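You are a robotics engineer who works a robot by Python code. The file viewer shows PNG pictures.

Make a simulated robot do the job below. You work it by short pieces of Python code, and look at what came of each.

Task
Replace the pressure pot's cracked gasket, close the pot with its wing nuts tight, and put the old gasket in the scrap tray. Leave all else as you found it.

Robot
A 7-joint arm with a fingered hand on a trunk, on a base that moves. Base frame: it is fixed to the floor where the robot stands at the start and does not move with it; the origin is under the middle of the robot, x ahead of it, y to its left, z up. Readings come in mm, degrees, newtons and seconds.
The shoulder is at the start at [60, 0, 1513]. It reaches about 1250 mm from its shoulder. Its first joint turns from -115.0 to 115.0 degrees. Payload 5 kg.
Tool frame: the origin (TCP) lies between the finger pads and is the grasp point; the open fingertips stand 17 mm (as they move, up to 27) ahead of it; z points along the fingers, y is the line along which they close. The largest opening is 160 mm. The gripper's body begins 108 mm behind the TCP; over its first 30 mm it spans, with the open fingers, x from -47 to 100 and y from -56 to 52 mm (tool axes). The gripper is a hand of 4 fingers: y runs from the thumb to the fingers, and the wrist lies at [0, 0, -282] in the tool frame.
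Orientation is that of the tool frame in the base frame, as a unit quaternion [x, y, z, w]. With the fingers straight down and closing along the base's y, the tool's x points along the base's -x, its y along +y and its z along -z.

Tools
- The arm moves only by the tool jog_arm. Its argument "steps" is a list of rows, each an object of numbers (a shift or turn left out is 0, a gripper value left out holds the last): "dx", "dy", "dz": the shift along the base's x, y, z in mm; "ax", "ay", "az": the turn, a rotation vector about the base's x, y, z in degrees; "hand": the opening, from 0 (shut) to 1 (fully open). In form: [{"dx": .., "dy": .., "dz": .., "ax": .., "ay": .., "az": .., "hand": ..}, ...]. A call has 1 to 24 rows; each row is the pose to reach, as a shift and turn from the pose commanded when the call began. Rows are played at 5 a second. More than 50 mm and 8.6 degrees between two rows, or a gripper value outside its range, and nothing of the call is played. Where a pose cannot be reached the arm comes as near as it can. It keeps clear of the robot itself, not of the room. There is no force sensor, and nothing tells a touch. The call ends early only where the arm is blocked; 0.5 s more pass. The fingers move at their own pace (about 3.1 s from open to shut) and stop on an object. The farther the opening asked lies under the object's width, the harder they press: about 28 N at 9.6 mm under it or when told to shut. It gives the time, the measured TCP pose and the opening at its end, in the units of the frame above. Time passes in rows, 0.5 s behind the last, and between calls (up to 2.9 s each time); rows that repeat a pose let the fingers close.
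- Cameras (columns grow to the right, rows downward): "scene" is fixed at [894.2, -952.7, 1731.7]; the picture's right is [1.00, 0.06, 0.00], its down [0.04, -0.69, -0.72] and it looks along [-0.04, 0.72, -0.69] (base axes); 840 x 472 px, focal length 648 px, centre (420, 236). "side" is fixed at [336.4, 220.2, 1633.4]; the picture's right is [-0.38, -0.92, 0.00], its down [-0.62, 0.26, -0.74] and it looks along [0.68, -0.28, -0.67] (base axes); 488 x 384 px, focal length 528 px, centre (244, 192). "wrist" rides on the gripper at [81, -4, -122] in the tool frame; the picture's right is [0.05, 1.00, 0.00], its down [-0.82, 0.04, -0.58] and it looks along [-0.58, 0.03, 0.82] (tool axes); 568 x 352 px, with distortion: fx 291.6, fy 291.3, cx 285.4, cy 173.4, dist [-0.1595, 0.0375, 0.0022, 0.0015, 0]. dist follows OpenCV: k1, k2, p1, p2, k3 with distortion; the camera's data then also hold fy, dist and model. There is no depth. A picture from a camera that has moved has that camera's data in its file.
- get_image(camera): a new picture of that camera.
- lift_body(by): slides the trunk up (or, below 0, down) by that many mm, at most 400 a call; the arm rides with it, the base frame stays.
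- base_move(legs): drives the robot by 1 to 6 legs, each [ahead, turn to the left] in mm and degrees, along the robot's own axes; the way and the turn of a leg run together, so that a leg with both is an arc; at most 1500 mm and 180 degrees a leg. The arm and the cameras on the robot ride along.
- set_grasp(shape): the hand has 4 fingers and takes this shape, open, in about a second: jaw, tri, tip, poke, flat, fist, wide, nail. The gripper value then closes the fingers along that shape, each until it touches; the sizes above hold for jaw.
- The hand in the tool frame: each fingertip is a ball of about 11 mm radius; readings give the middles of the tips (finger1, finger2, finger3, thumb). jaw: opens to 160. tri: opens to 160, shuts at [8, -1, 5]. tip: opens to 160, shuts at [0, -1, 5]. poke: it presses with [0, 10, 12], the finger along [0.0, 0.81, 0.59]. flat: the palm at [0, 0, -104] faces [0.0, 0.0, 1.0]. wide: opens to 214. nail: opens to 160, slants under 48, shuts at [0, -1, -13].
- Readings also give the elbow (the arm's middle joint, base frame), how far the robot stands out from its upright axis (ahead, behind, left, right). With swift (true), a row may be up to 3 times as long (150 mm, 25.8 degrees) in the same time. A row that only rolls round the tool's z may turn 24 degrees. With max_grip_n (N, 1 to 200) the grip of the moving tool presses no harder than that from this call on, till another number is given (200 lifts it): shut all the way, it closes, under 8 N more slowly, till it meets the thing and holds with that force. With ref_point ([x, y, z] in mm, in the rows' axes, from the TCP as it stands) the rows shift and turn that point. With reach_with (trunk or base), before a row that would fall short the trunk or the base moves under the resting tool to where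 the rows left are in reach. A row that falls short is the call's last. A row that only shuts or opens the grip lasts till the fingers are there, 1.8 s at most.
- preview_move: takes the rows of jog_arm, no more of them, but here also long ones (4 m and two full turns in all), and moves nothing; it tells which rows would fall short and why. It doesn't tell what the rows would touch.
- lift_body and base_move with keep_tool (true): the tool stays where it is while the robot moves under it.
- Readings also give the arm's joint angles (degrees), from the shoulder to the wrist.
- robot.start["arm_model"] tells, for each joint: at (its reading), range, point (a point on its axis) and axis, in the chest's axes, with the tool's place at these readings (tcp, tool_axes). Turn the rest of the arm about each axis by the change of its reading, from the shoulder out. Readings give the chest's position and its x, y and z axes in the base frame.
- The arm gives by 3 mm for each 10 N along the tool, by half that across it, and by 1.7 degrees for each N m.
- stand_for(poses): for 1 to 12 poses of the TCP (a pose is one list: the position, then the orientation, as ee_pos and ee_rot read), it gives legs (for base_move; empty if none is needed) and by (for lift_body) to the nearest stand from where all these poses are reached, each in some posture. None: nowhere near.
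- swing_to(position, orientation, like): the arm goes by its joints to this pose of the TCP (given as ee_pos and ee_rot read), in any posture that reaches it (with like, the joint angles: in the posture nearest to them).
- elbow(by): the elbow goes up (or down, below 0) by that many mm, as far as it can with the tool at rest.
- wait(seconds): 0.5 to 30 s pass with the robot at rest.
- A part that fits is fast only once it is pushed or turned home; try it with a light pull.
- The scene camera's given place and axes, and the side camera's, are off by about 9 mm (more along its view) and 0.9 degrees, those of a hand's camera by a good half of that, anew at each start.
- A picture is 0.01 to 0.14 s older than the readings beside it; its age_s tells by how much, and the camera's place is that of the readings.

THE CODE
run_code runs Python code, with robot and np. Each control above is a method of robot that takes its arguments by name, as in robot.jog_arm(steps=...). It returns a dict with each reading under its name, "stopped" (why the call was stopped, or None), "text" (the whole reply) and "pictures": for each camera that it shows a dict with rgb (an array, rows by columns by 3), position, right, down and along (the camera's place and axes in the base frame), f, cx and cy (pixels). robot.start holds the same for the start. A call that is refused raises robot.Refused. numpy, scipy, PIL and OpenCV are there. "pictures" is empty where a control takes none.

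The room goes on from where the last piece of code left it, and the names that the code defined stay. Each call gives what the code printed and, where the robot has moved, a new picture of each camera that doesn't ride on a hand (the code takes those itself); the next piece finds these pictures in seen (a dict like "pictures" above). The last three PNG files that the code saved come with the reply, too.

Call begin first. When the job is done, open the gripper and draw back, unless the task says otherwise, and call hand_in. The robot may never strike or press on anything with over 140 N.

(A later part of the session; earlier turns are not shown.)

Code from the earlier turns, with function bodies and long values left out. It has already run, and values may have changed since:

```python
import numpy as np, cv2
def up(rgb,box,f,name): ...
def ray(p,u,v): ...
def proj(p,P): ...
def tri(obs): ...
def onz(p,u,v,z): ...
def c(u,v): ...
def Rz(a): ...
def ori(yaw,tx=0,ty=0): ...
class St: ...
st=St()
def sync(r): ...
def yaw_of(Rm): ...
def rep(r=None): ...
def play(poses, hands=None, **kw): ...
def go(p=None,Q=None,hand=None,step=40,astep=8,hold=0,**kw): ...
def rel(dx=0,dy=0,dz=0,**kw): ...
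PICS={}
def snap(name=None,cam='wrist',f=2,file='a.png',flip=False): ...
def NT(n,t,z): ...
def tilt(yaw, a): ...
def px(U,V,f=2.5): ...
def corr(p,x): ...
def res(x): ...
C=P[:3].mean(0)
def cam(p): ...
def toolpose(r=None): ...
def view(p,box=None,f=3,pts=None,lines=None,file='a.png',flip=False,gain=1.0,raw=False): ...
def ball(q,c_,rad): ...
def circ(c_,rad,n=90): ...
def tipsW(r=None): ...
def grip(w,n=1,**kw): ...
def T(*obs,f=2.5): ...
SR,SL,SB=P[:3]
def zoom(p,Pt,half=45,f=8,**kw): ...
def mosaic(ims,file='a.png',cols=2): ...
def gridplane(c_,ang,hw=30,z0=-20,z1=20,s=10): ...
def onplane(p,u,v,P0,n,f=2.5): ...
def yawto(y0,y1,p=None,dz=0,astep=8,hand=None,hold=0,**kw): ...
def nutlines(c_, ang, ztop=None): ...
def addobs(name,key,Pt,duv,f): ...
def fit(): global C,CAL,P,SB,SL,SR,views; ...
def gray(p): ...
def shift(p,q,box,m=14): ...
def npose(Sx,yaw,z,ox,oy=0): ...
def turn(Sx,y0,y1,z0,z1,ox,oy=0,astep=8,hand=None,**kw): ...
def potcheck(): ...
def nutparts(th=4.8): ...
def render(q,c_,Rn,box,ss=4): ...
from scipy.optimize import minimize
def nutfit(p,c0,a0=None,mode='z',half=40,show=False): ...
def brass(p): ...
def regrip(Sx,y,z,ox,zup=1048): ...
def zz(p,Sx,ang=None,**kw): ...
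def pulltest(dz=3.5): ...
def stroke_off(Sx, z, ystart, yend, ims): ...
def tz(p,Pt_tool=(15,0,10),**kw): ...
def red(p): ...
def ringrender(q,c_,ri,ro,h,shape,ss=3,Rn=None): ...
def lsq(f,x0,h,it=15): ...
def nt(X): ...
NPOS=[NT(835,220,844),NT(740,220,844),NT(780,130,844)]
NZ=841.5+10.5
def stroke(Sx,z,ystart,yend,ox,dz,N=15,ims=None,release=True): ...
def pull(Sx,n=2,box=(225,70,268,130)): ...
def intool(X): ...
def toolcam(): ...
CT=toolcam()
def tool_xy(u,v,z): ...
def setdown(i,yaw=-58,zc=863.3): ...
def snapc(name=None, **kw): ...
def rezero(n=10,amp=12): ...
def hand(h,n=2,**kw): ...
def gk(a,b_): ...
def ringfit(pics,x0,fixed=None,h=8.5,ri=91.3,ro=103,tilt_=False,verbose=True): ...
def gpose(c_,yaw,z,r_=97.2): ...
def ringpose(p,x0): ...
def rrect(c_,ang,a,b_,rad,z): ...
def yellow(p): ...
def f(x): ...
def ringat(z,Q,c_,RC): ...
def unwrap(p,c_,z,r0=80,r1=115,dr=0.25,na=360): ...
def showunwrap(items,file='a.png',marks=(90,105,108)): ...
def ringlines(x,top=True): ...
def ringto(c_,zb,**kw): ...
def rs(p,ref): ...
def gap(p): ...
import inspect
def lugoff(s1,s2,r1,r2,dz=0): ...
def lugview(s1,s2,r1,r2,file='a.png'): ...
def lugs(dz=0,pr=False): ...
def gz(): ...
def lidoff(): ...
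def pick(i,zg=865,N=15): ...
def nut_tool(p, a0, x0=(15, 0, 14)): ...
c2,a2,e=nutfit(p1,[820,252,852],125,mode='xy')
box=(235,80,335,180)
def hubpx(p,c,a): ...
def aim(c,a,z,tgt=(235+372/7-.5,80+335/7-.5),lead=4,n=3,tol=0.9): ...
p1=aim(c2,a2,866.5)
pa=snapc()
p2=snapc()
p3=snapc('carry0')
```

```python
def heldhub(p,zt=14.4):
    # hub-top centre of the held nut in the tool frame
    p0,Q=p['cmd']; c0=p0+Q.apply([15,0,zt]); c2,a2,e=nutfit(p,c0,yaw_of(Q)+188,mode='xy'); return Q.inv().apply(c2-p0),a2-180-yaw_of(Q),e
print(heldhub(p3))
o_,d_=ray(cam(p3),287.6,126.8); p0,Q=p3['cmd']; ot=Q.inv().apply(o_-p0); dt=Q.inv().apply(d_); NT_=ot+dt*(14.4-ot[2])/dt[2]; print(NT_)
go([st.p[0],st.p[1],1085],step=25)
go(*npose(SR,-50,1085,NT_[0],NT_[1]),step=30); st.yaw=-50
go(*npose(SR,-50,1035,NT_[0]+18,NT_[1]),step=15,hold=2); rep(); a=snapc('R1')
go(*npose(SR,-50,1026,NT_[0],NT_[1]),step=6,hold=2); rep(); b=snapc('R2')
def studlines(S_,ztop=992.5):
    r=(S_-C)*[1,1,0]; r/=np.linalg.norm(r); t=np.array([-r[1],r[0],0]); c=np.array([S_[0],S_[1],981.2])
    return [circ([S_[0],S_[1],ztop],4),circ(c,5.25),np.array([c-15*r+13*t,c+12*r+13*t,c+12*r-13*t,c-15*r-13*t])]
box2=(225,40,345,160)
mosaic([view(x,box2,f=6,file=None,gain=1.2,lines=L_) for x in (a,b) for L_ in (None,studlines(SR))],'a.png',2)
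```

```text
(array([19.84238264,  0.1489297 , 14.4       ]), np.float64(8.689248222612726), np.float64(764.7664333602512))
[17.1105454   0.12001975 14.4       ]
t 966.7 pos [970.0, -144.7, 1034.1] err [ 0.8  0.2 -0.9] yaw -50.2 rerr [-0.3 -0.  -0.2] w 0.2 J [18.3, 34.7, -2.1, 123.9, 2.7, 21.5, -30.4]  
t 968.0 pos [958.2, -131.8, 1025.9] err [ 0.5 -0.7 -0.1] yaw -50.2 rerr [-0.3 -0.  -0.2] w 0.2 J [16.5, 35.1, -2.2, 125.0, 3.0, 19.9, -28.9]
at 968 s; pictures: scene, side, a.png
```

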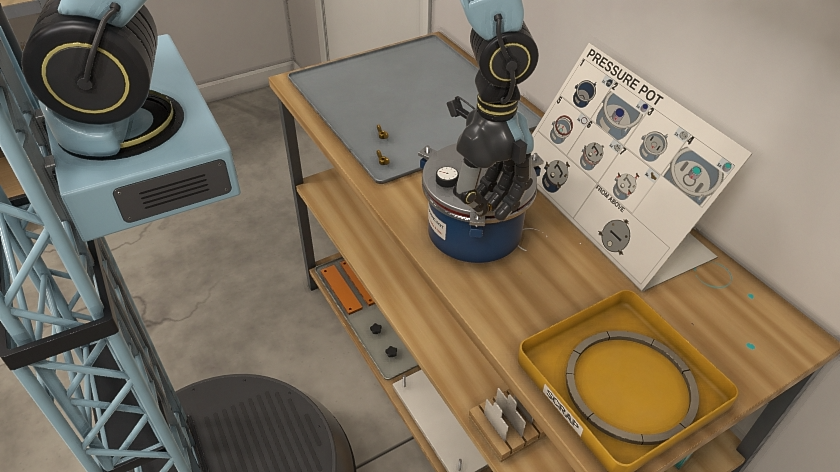

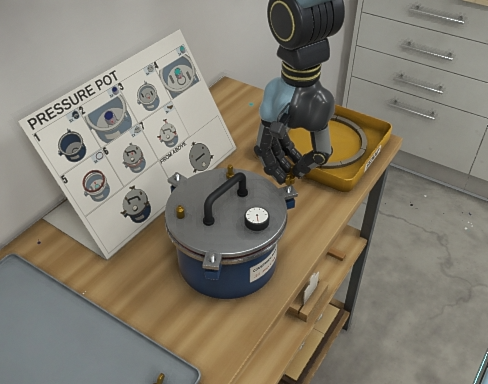

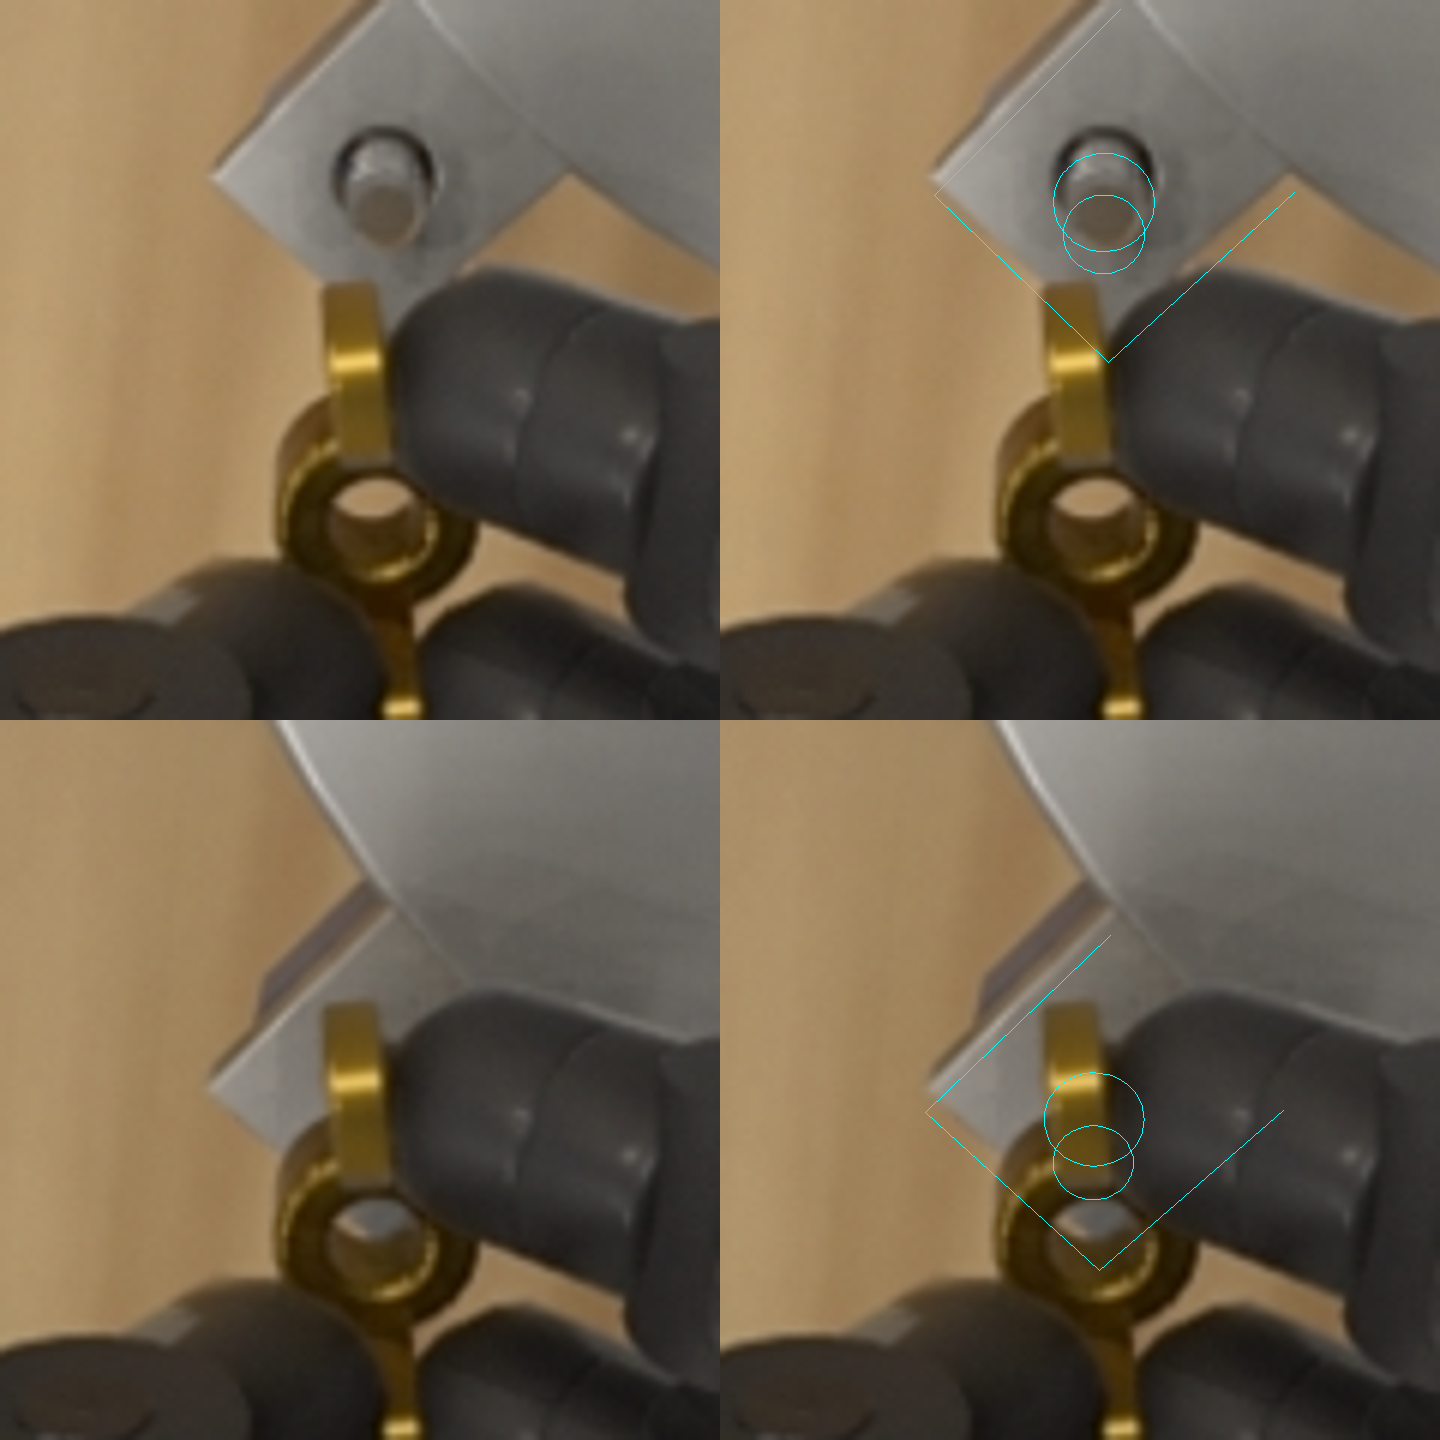

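```python
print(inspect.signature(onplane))
def unp(p,uv,z):
    o_,d_=ray(cam(p),*uv); return o_+d_*(z-o_[2])/d_[2]
top=unp(a,(288.8,74.7),992.5); hole=unp(a,(288.8,69.0),981.2); cor=unp(a,(259.7,69.2),981.2)
print(top.round(2),hole.round(2),cor.round(2),(top-SR).round(2))
DELTA=(top-cor)*[1,1,0]
def track(ref,uv,cur,bx=(-8,-8,9,9),m=7):
    P=unp(ref,uv,981.2); pr=proj(cam(cur),P)[0]; e=np.round(pr-uv).astype(int)
    c2=dict(cur); c2['rgb']=np.roll(cur['rgb'],(-e[1],-e[0]),(0,1)); u,v=np.round(uv).astype(int)
    s=shift(ref,c2,(u+bx[0],v+bx[1],u+bx[2],v+bx[3]),m=m); return np.array(uv)+e+s[:2],s[2]
def align_err(ref,uv,delta,NT_,bx=(-8,-8,9,9)):
    p=snapc(); c_,q=track(ref,uv,p,bx); S_=unp(p,c_,981.2)+delta; e=(S_-(st.p+st.R.apply(NT_)))*[1,1,0]
    sn=shift(CARRY,p,(276,88,292,118),m=6)
    print('z %.1f'%st.p[2],'corner',c_.round(1),'q %.2f'%q,'err tool',st.R.inv().apply(e)[:2].round(2),'zerr %.1f'%(st.r['ee_pos'][2]-st.p[2]),'nut',sn)
    return e,p,sn
CARRY=b
e,p,sn=align_err(a,(259.7,69.2),DELTA,NT_)
go(st.p+e+[0,0,-6],step=4,hold=1)
for k in range(4):
    e,p,sn=align_err(a,(259.7,69.2),DELTA,NT_)
    if np.linalg.norm(e)<0.4: break
    go(st.p+0.7*e,hold=1)
s2=snap(None,'side',file=None); s1=snap(None,'scene',file=None)
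def fx(s,S_,h=22,f=12): 
    u,v=proj(s,S_+[0,0,5])[0].round().astype(int); return view(s,(u-h,v-h,u+h,v+h),f=720/2/h,file=None,gain=1.2)
mosaic([view(p,(235,75,335,175),f=7.2,file=None,gain=1.2),fx(s1,SR),fx(s2,SR)],'a.png',2)
```

```text
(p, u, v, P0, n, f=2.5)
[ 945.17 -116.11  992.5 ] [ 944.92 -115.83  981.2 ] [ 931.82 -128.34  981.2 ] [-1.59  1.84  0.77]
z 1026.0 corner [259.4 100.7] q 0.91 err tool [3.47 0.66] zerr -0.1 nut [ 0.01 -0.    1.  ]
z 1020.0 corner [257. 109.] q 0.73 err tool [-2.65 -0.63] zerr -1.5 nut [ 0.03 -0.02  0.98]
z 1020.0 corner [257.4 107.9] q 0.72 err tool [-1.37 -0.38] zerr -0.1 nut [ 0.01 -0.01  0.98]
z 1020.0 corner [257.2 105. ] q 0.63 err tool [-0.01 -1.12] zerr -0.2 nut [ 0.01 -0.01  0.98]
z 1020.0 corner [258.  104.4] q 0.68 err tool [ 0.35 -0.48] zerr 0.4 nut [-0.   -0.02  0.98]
at 971 s; pictures: scene, side, a.png
```

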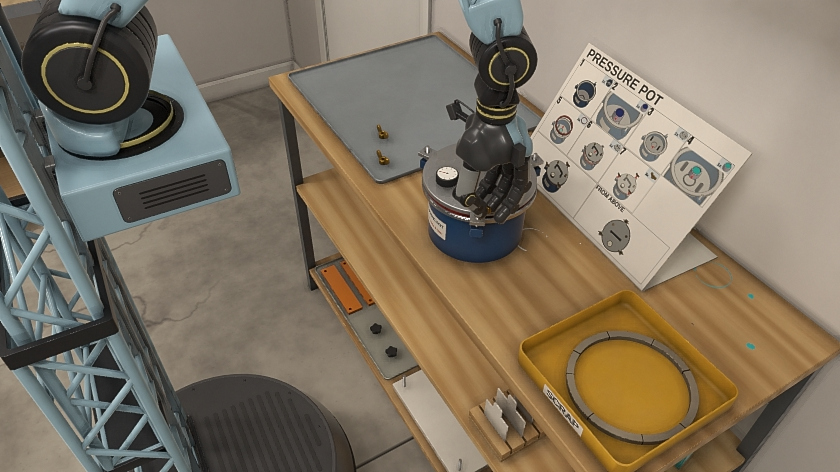

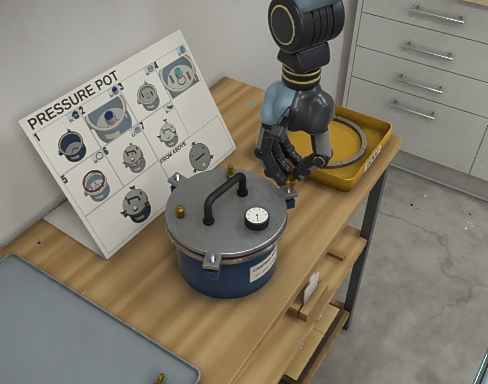

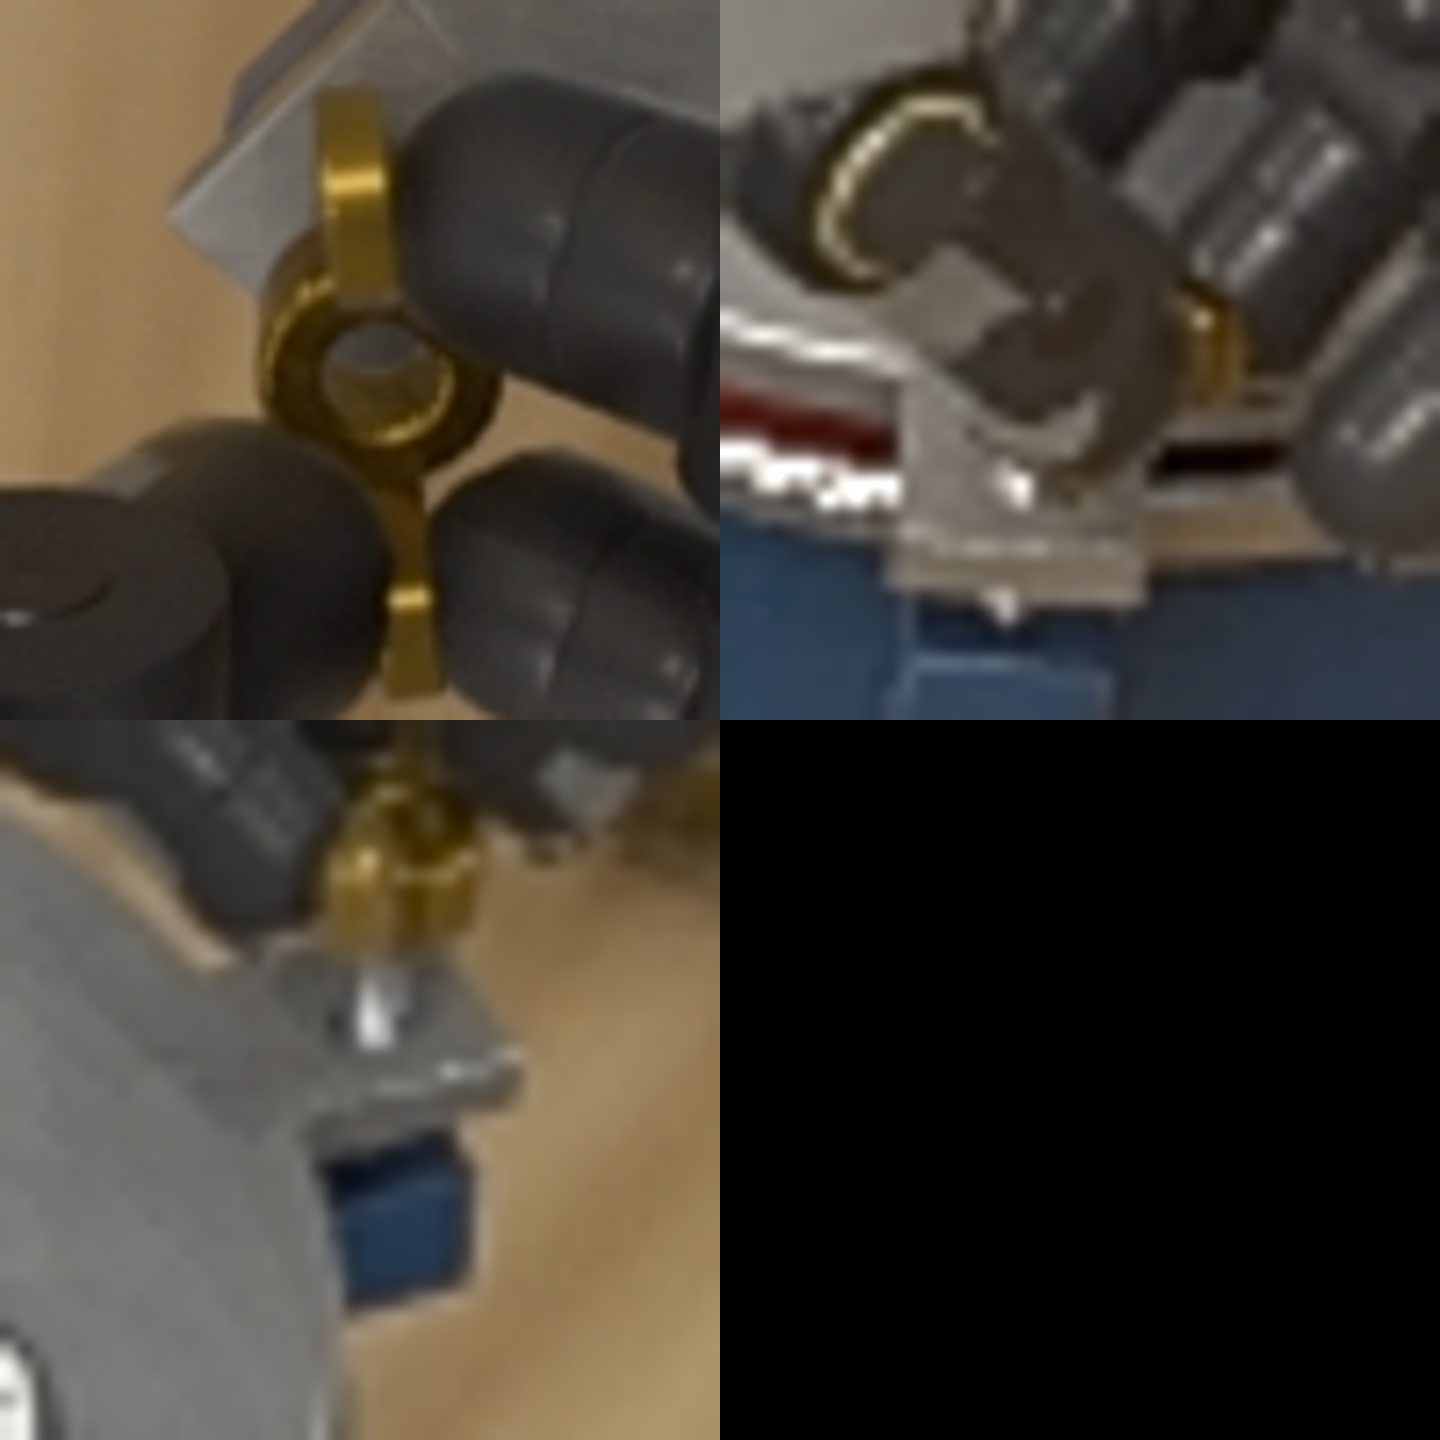

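```python
ref2=p; uv2=(235+167/7.2-.5,75+213/7.2-.5); print(uv2)
ims=[]
for k in range(5):
    rel(dz=-1.5,hold=1)
    e,p,sn=align_err(ref2,uv2,DELTA,NT_,bx=(-7,-7,9,8))
    s2=snap(None,'side',file=None); ims+=[view(p,(235,75,335,175),f=3.6,file=None,gain=1.2),fx(s2,SR).resize((360,360))]
    if np.hypot(*sn[:2])>0.7: break
    if np.linalg.norm(e)>0.7 and st.p[2]>1016:
        go(st.p+0.6*e,hold=1); e,p,sn=align_err(ref2,uv2,DELTA,NT_,bx=(-7,-7,9,8))
mosaic(ims,'a.png',4)
```

```text
(257.69444444444446, 104.08333333333333)
z 1018.5 corner [258.8 105.2] q 0.94 err tool [0.91 0.63] zerr 0.0 nut [ 0.03 -0.02  0.97]
z 1018.5 corner [259.5 107.2] q 0.93 err tool [-0.55  1.48] zerr -0.2 nut [ 0.07 -0.    0.98]
z 1017.0 corner [259.4 107.3] q 0.93 err tool [0.1  1.52] zerr 1.2 nut [ 0.06 -0.    0.98]
z 1017.0 corner [257.3 106.5] q 0.96 err tool [2.96 0.33] zerr 1.9 nut [-0.16  0.16  0.97]
z 1015.5 corner [256.1 108.8] q 0.96 err tool [-0.24 -2.38] zerr -0.2 nut [-0.48  0.24  0.96]
z 1014.0 corner [256.8 109.2] q 0.92 err tool [ 1.05 -0.54] zerr 0.4 nut [-0.25  0.4   0.93]
z 1012.5 corner [256.4 110.3] q 0.92 err tool [ 0.05 -0.34] zerr -0.1 nut [-0.25  0.28  0.92]
at 975 s; pictures: scene, side, a.png
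```

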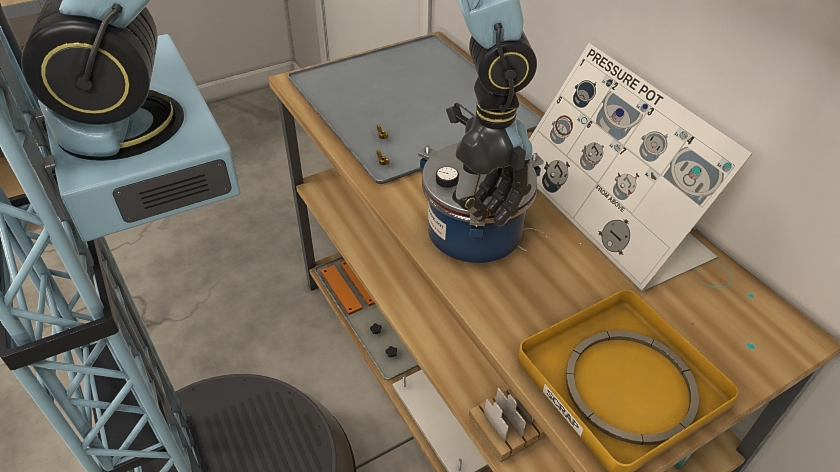

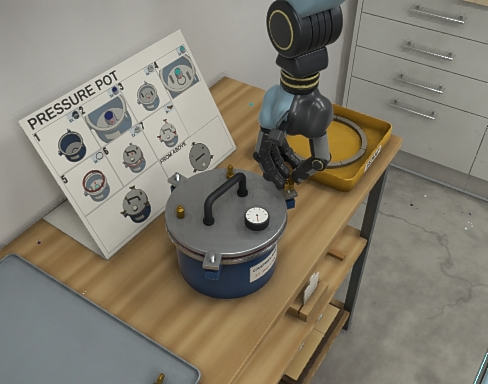

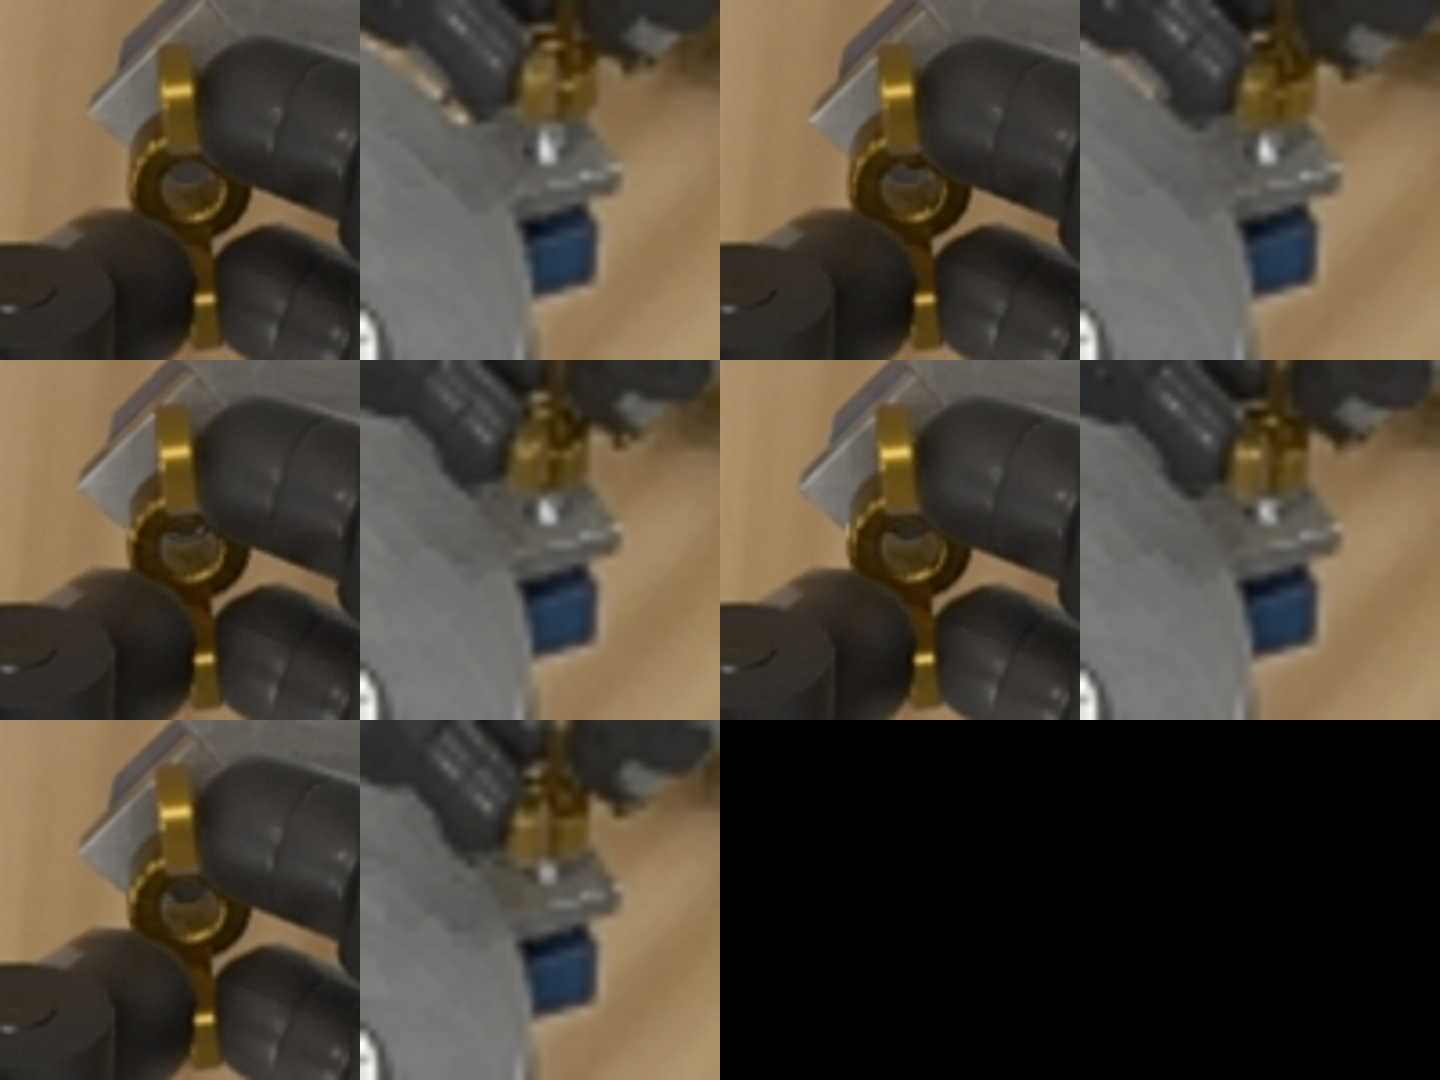

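```python
print(CT)
ims=[]
for z in (1011,1009.5,1008,1007):
    go([st.p[0],st.p[1],z],hold=1)
    e,p,sn=align_err(ref2,uv2,DELTA,NT_,bx=(-7,-7,9,8))
    s2=snap(None,'side',file=None); ims+=[view(p,(235,75,335,175),f=3.6,file=None,gain=1.2),fx(s2,SR).resize((360,360))]
    if np.hypot(*sn[:2])>1.3: break
mosaic(ims,'a.png',4)
```

```text
{'position': array([  87.39943657,   -5.00487848, -128.35983439]), 'right': array([0.06122071, 0.99806716, 0.01067577]), 'down': array([-0.81559481,  0.05618795, -0.5758889 ]), 'along': array([-0.57537564,  0.02654923,  0.81745826]), 'f': 291.6, 'cx': 285.4, 'cy': 173.4, 'fy': 291.3, 'dist': array([-0.1595,  0.0375,  0.0022,  0.0015,  0.    ]), 'model': 'radial', 'age_s': 0.128, 'rgb': array([[[131, 122, 106],
        [132, 123, 108],
        [134, 125, 110],
        ...,
        [157, 147, 132],
        [156, 146, 131],
        [158, 147, 132]],

       [[130, 121, 105],
        [132, 124, 108],
        [134, 125, 110],
        ...,
        [156, 146, 132],
        [156, 146, 132],
        [158, 147, 133]],

       [[131, 123, 108],
        [131, 122, 107],
        [134, 124, 110],
        ...,
        [154, 144, 130],
        [156, 146, 132],
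        [157, 147, 132]],

       ...,

       [[140, 136, 130],
        [141, 137, 129],
        [142, 137, 130],
        ...,
        [ 84,  87,  80],
        [ 88,  90,  84],
        [ 91,  94,  87]],

       [[156, 151, 144],
        [154, 149, 141],
        [152, 148, 139],
        ...,
        [ 79,  83,  77],
        [ 80,  84,  78],
        [ 84,  87,  81]],

       [[170, 164, 156],
        [171, 165, 156],
        [168, 163, 154],
        ...,
        [ 75,  80,  74],
        [ 75,  79,  74],
        [ 77,  80,  75]]], shape=(352, 568, 3), dtype=uint8)}
z 1011.0 corner [256.6 110.8] q 0.85 err tool [ 1.91 -0.92] zerr 0.3 nut [-0.26  0.29  0.91]
z 1009.5 corner [256.4 112.8] q 0.72 err tool [ 1.28 -2.13] zerr 0.4 nut [ 0.66 -0.22  0.89]
z 1008.0 corner [256.9 114. ] q 0.67 err tool [-0.25 -1.07] zerr 0.9 nut [-0.43 -0.67  0.89]
z 1007.0 corner [257.  114.2] q 0.62 err tool [ 0.05 -0.91] zerr 1.7 nut [-0.45 -0.8   0.89]
at 977 s; pictures: scene, side, a.png
```

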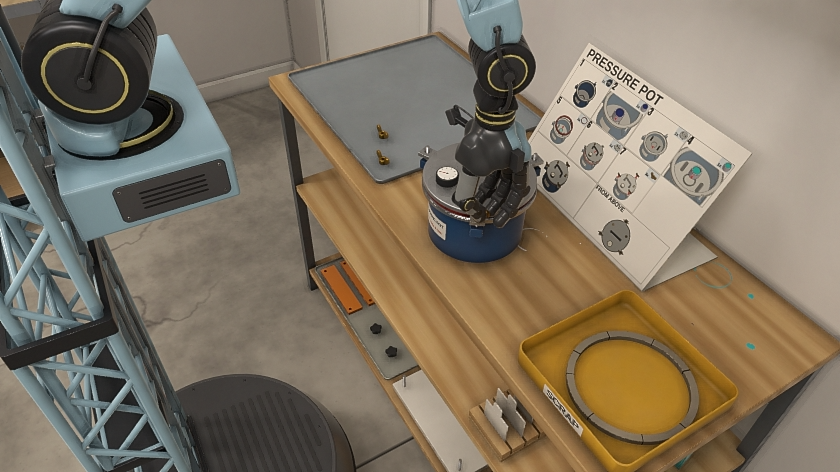

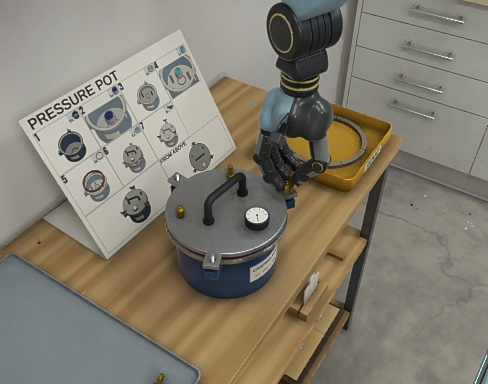

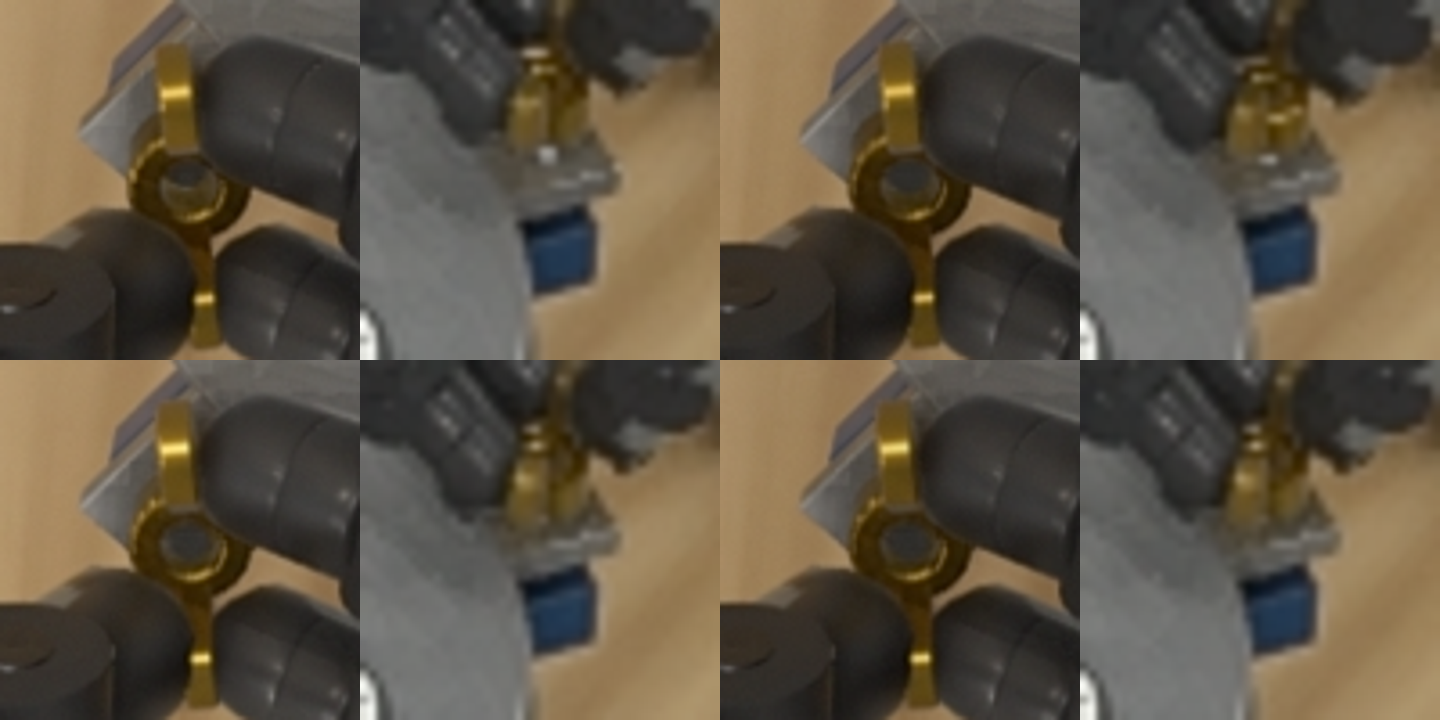

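```python
print(st.p+st.R.apply(NT_), st.R.inv().apply(SR-st.p))
def snapc(name=None,**kw):
    p=snap(name,file=None); p['cmd']=(st.p.copy(),st.R); p['meas']=toolpose()
    for k in ('position','right','down','along'): p[k]=st.R.apply(NOM[k])+(st.p if k=='position' else 0)
    return p
# nominal wrist camera in the tool frame, averaged from pictures
acc={k:[] for k in ('position','right','down','along')}
for k_ in ('lid50','lidopen','lidgrip','lid10','lid22','lid92','lid910','lid_on_mat','R1','R2','pk0','lm1','lm2','lm3','lm4','carry0'):
    q=PICS[k_]; p0,Q=q['cmd']
    for k in acc: acc[k].append(Q.inv().apply(q[k]-(p0 if k=='position' else 0)))
NOM={k:np.median(v,0) for k,v in acc.items()}; print(NOM); print(np.array(acc['position']).round(1))
off=st.R.inv().apply(SR-st.p); ox,oy=(off[0]+NT_[0])/2,(off[1]+NT_[1])/2; print(ox,oy)
ims=[]
for y0,y1,z0,z1 in ((-50,-110,1007.3,1007.3),(-110,-170,1007.3,1007.1),(-170,-230,1007.1,1006.9)):
    turn(SR,y0,y1,z0,z1,ox,oy,astep=6); rep(); p=snapc(); ims.append(view(p,(225,65,345,185),f=6,file=None,gain=1.2))
mosaic(ims,'a.png',2)
```

```text
[ 945.88793598 -116.71798866  992.6       ] [ 1.56039279e+01 -1.04245685e-03  1.52744744e+01]
{'position': array([  82.17916534,   -3.25708911, -122.28382568]), 'right': array([5.19277771e-02, 9.98676760e-01, 6.70368947e-04]), 'down': array([-0.81507377,  0.04246049, -0.57786646]), 'along': array([-0.57715309,  0.02942315,  0.81613006])}
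[[  82.1   -2.8 -121.5]
 [  82.6   -4.5 -123.8]
 [  80.8   -4.5 -123.8]
 [  82.    -4.2 -121.4]
 [  82.2   -3.3 -121.6]
 [  80.9   -2.6 -122.8]
 [  81.8   -4.7 -121.5]
 [  81.    -2.6 -124.2]
 [  82.3   -2.8 -122.3]
 [  83.1   -2.6 -122.3]
 [  83.5   -2.5 -122.8]
 [  81.4   -3.7 -124.8]
 [  83.8   -4.9 -122.5]
 [  82.5   -4.6 -122.1]
 [  81.2   -2.6 -122.1]
 [  82.6   -3.2 -122.2]]
16.35723665220759 0.05948864451266266
t 979.0 pos [943.3, -133.4, 1008.3] err [ 2.2 -0.1  1. ] yaw -110.0 rerr [0.1 0.1 0. ] w 0.2 J [6.4, 37.2, -13.8, 127.0, 27.0, 18.6, 8.7]  
t 981.3 pos [931.9, -122.8, 1008.7] err [ 1.3 -2.1  1.6] yaw -170.1 rerr [-0.2 -0.1 -0.1] w 0.2 J [-7.4, 39.7, -27.8, 128.1, 48.9, 22.9, 50.8]  
t 983.8 pos [936.3, -106.4, 1008.0] err [ 0.  -1.   1.1] yaw 129.9 rerr [-0.5  0.1 -0.1] w 0.2 J [-19.3, 45.1, -40.6, 126.7, 61.4, 31.3, 102.6]
at 984 s; pictures: scene, side, a.png
```

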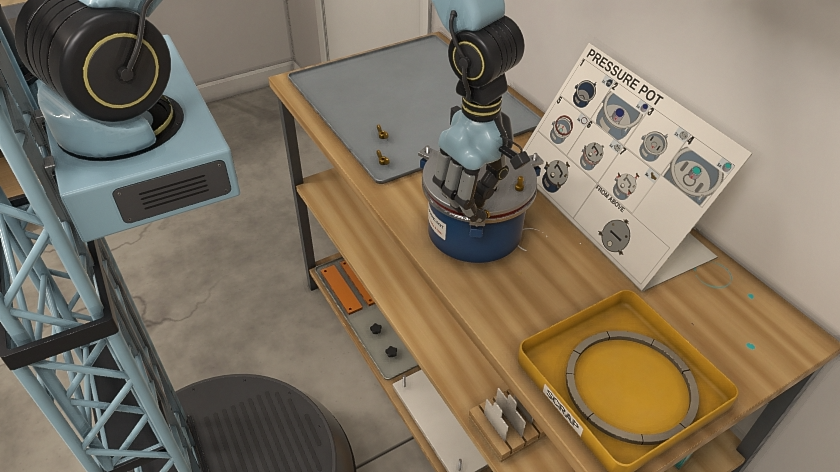

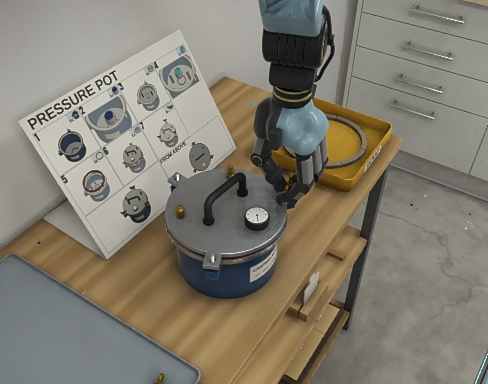

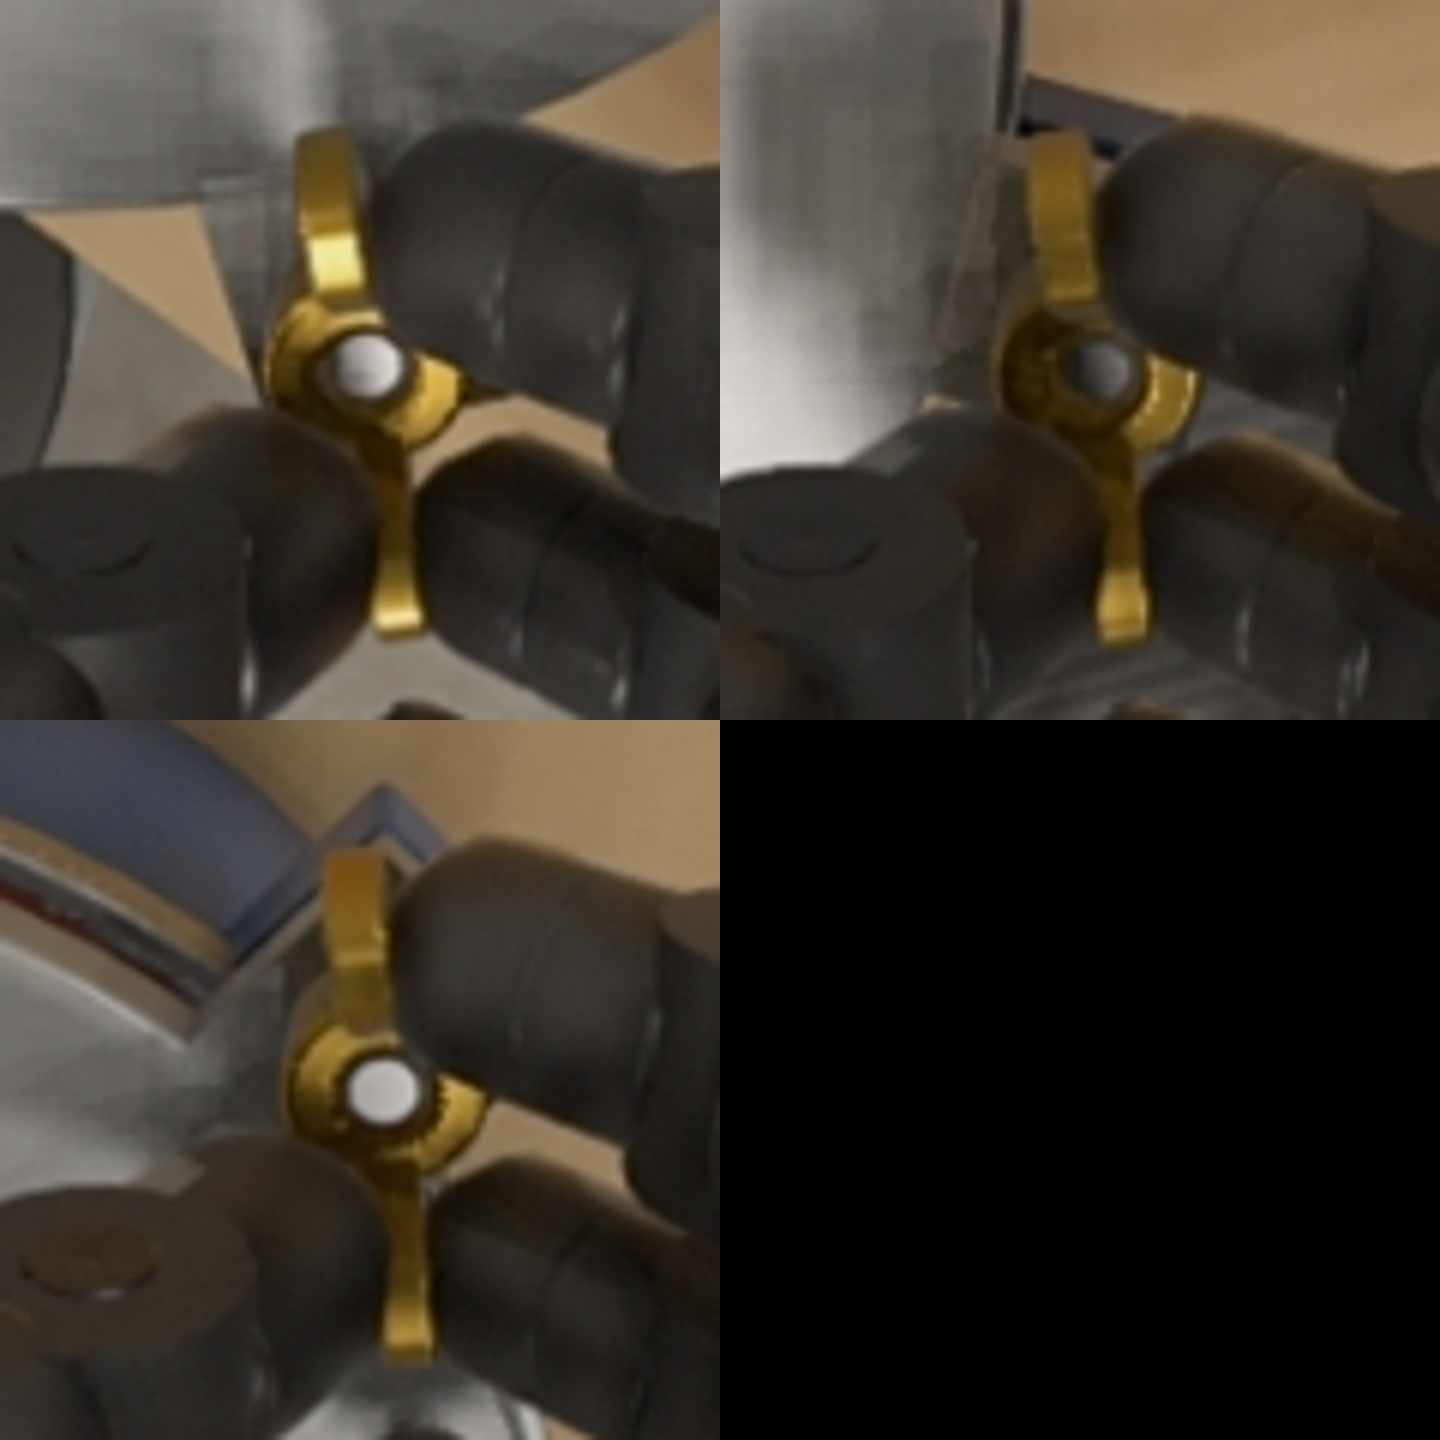

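```python
rel(dz=1.2,hold=1)
ims=pull(SR,2,box=(228,80,275,122)); rel(dz=-4,hold=1); rep()
mosaic(ims,'a.png',2)
```

```text
pull 2 rise 0.0 err -1.8 nut [ 0.15 -0.13  0.99] lug [ 0.22 -0.04  0.99]
  pull 4 rise 0.1 err -3.7 nut [ 0.37 -0.63  0.98] lug [ 0.43 -0.49  0.99]
t 986.9 pos [937.0, -107.1, 1008.5] err [ 0.7 -1.7  0.4] yaw 129.8 rerr [-0.3  0.2 -0.2] w 0.2 J [-19.2, 44.9, -40.5, 126.8, 61.3, 31.3, 102.5]
at 987 s; pictures: scene, side, a.png
```

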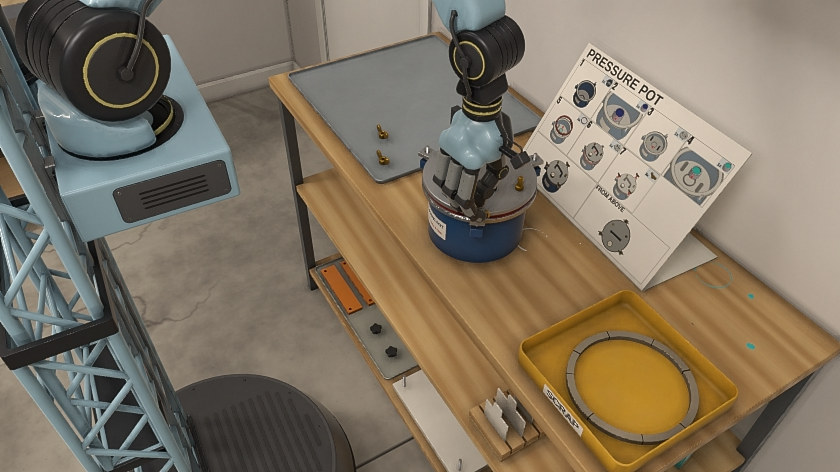

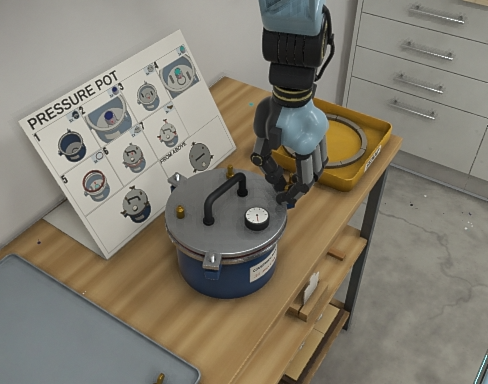

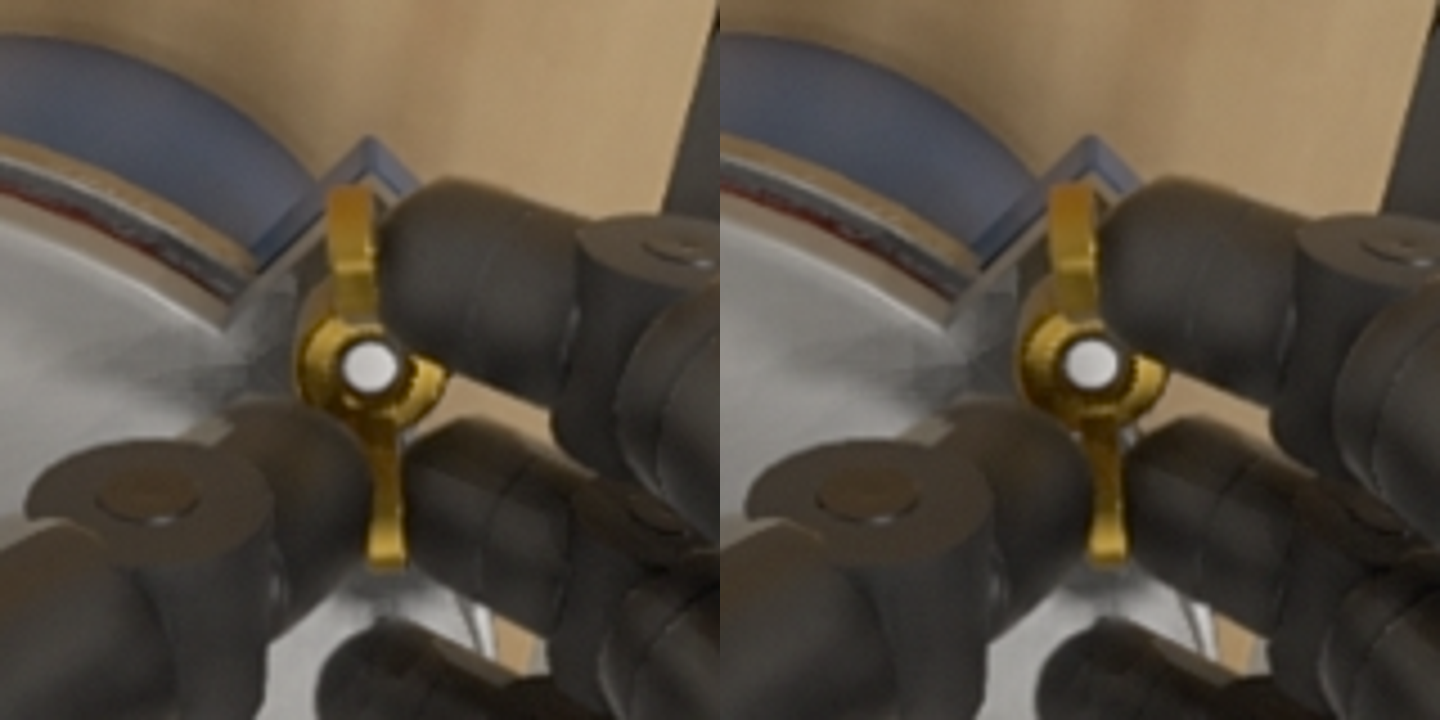

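```python
TURNS={'R':180}
def wingang(Sx,a0=None,zc=None):
    p=snapc(); c_,a,e=nutfit(p,Sx,a0); return a,c_,e,p
def cw(nm,Sx,z,ystart,yend,ox,dz=-0.5,N=14,lead=3,ims=None):
    a,c_,e,p=wingang(Sx,st.yaw+5 if st.ox>0 else st.yaw-3)
    y0=ystart+((a-lead*np.sign(ox)-ystart+90)%180-90)
    assert abs(y0-ystart)<30,(y0,ystart)
    regrip(Sx,y0,z,ox); grip(0,2,max_grip_n=N)
    turn(Sx,y0,yend,z,z+dz,ox,astep=7.2); err=(np.array(st.r['ee_pos'])-st.p).round(1); J=st.r['joint angles']
    ph=snapc(); grip(30,2)
    a2,c2,e2,p2=wingang(Sx,yend+5*np.sign(ox))
    want=y0-yend; d=want+((a-a2-want+90)%180-90); TURNS[nm]+=d
    print(nm,'grip %.0f'%y0,'->',yend,'nut turned %.0f'%d,'total %.0f'%TURNS[nm],'ang %.1f'%(a2%180),'hubz %.1f'%c2[2],'fit %.0f'%e2,'err',err,'J',J)
    if ims is not None: ims+= [zz(ph,Sx).resize((360,360)),zz(p2,Sx).resize((360,360))]
    return want-d
grip(30,2); st.ox=15; ims=[]
for k in range(4):
    lag=cw('R',SR,1006.8-0.5*k,-46,-228,15,ims=ims)
    if lag>15: break
mosaic(ims,'a.png',4); potcheck()
```

```text
R grip -43 -> -228 nut turned 177 total 357 ang 142.7 hubz 989.6 fit 146 err [-1.8 -1.   0.2] J [-19.1, 45.4, -40.8, 126.8, 62.5, 31.7, 99.4]
R grip -40 -> -228 nut turned 180 total 537 ang 142.7 hubz 991.1 fit 145 err [-1.5 -1.7  0.9] J [-19.8, 45.6, -41.4, 127.1, 63.5, 31.6, 98.5]
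R grip -40 -> -228 nut turned 181 total 718 ang 142.0 hubz 990.0 fit 143 err [-1.7 -1.   1. ] J [-20.8, 46.2, -42.5, 127.0, 64.1, 32.4, 98.5]
R grip -41 -> -228 nut turned 179 total 897 ang 143.5 hubz 988.8 fit 157 err [-1.1 -0.3  0.1] J [-20.8, 46.6, -42.8, 126.8, 64.5, 33.2, 97.9]
pot shift px scene [ 0.05 -0.18  0.83] side [-0.2   0.02  0.92]
at 1053 s; pictures: scene, side, a.png
```

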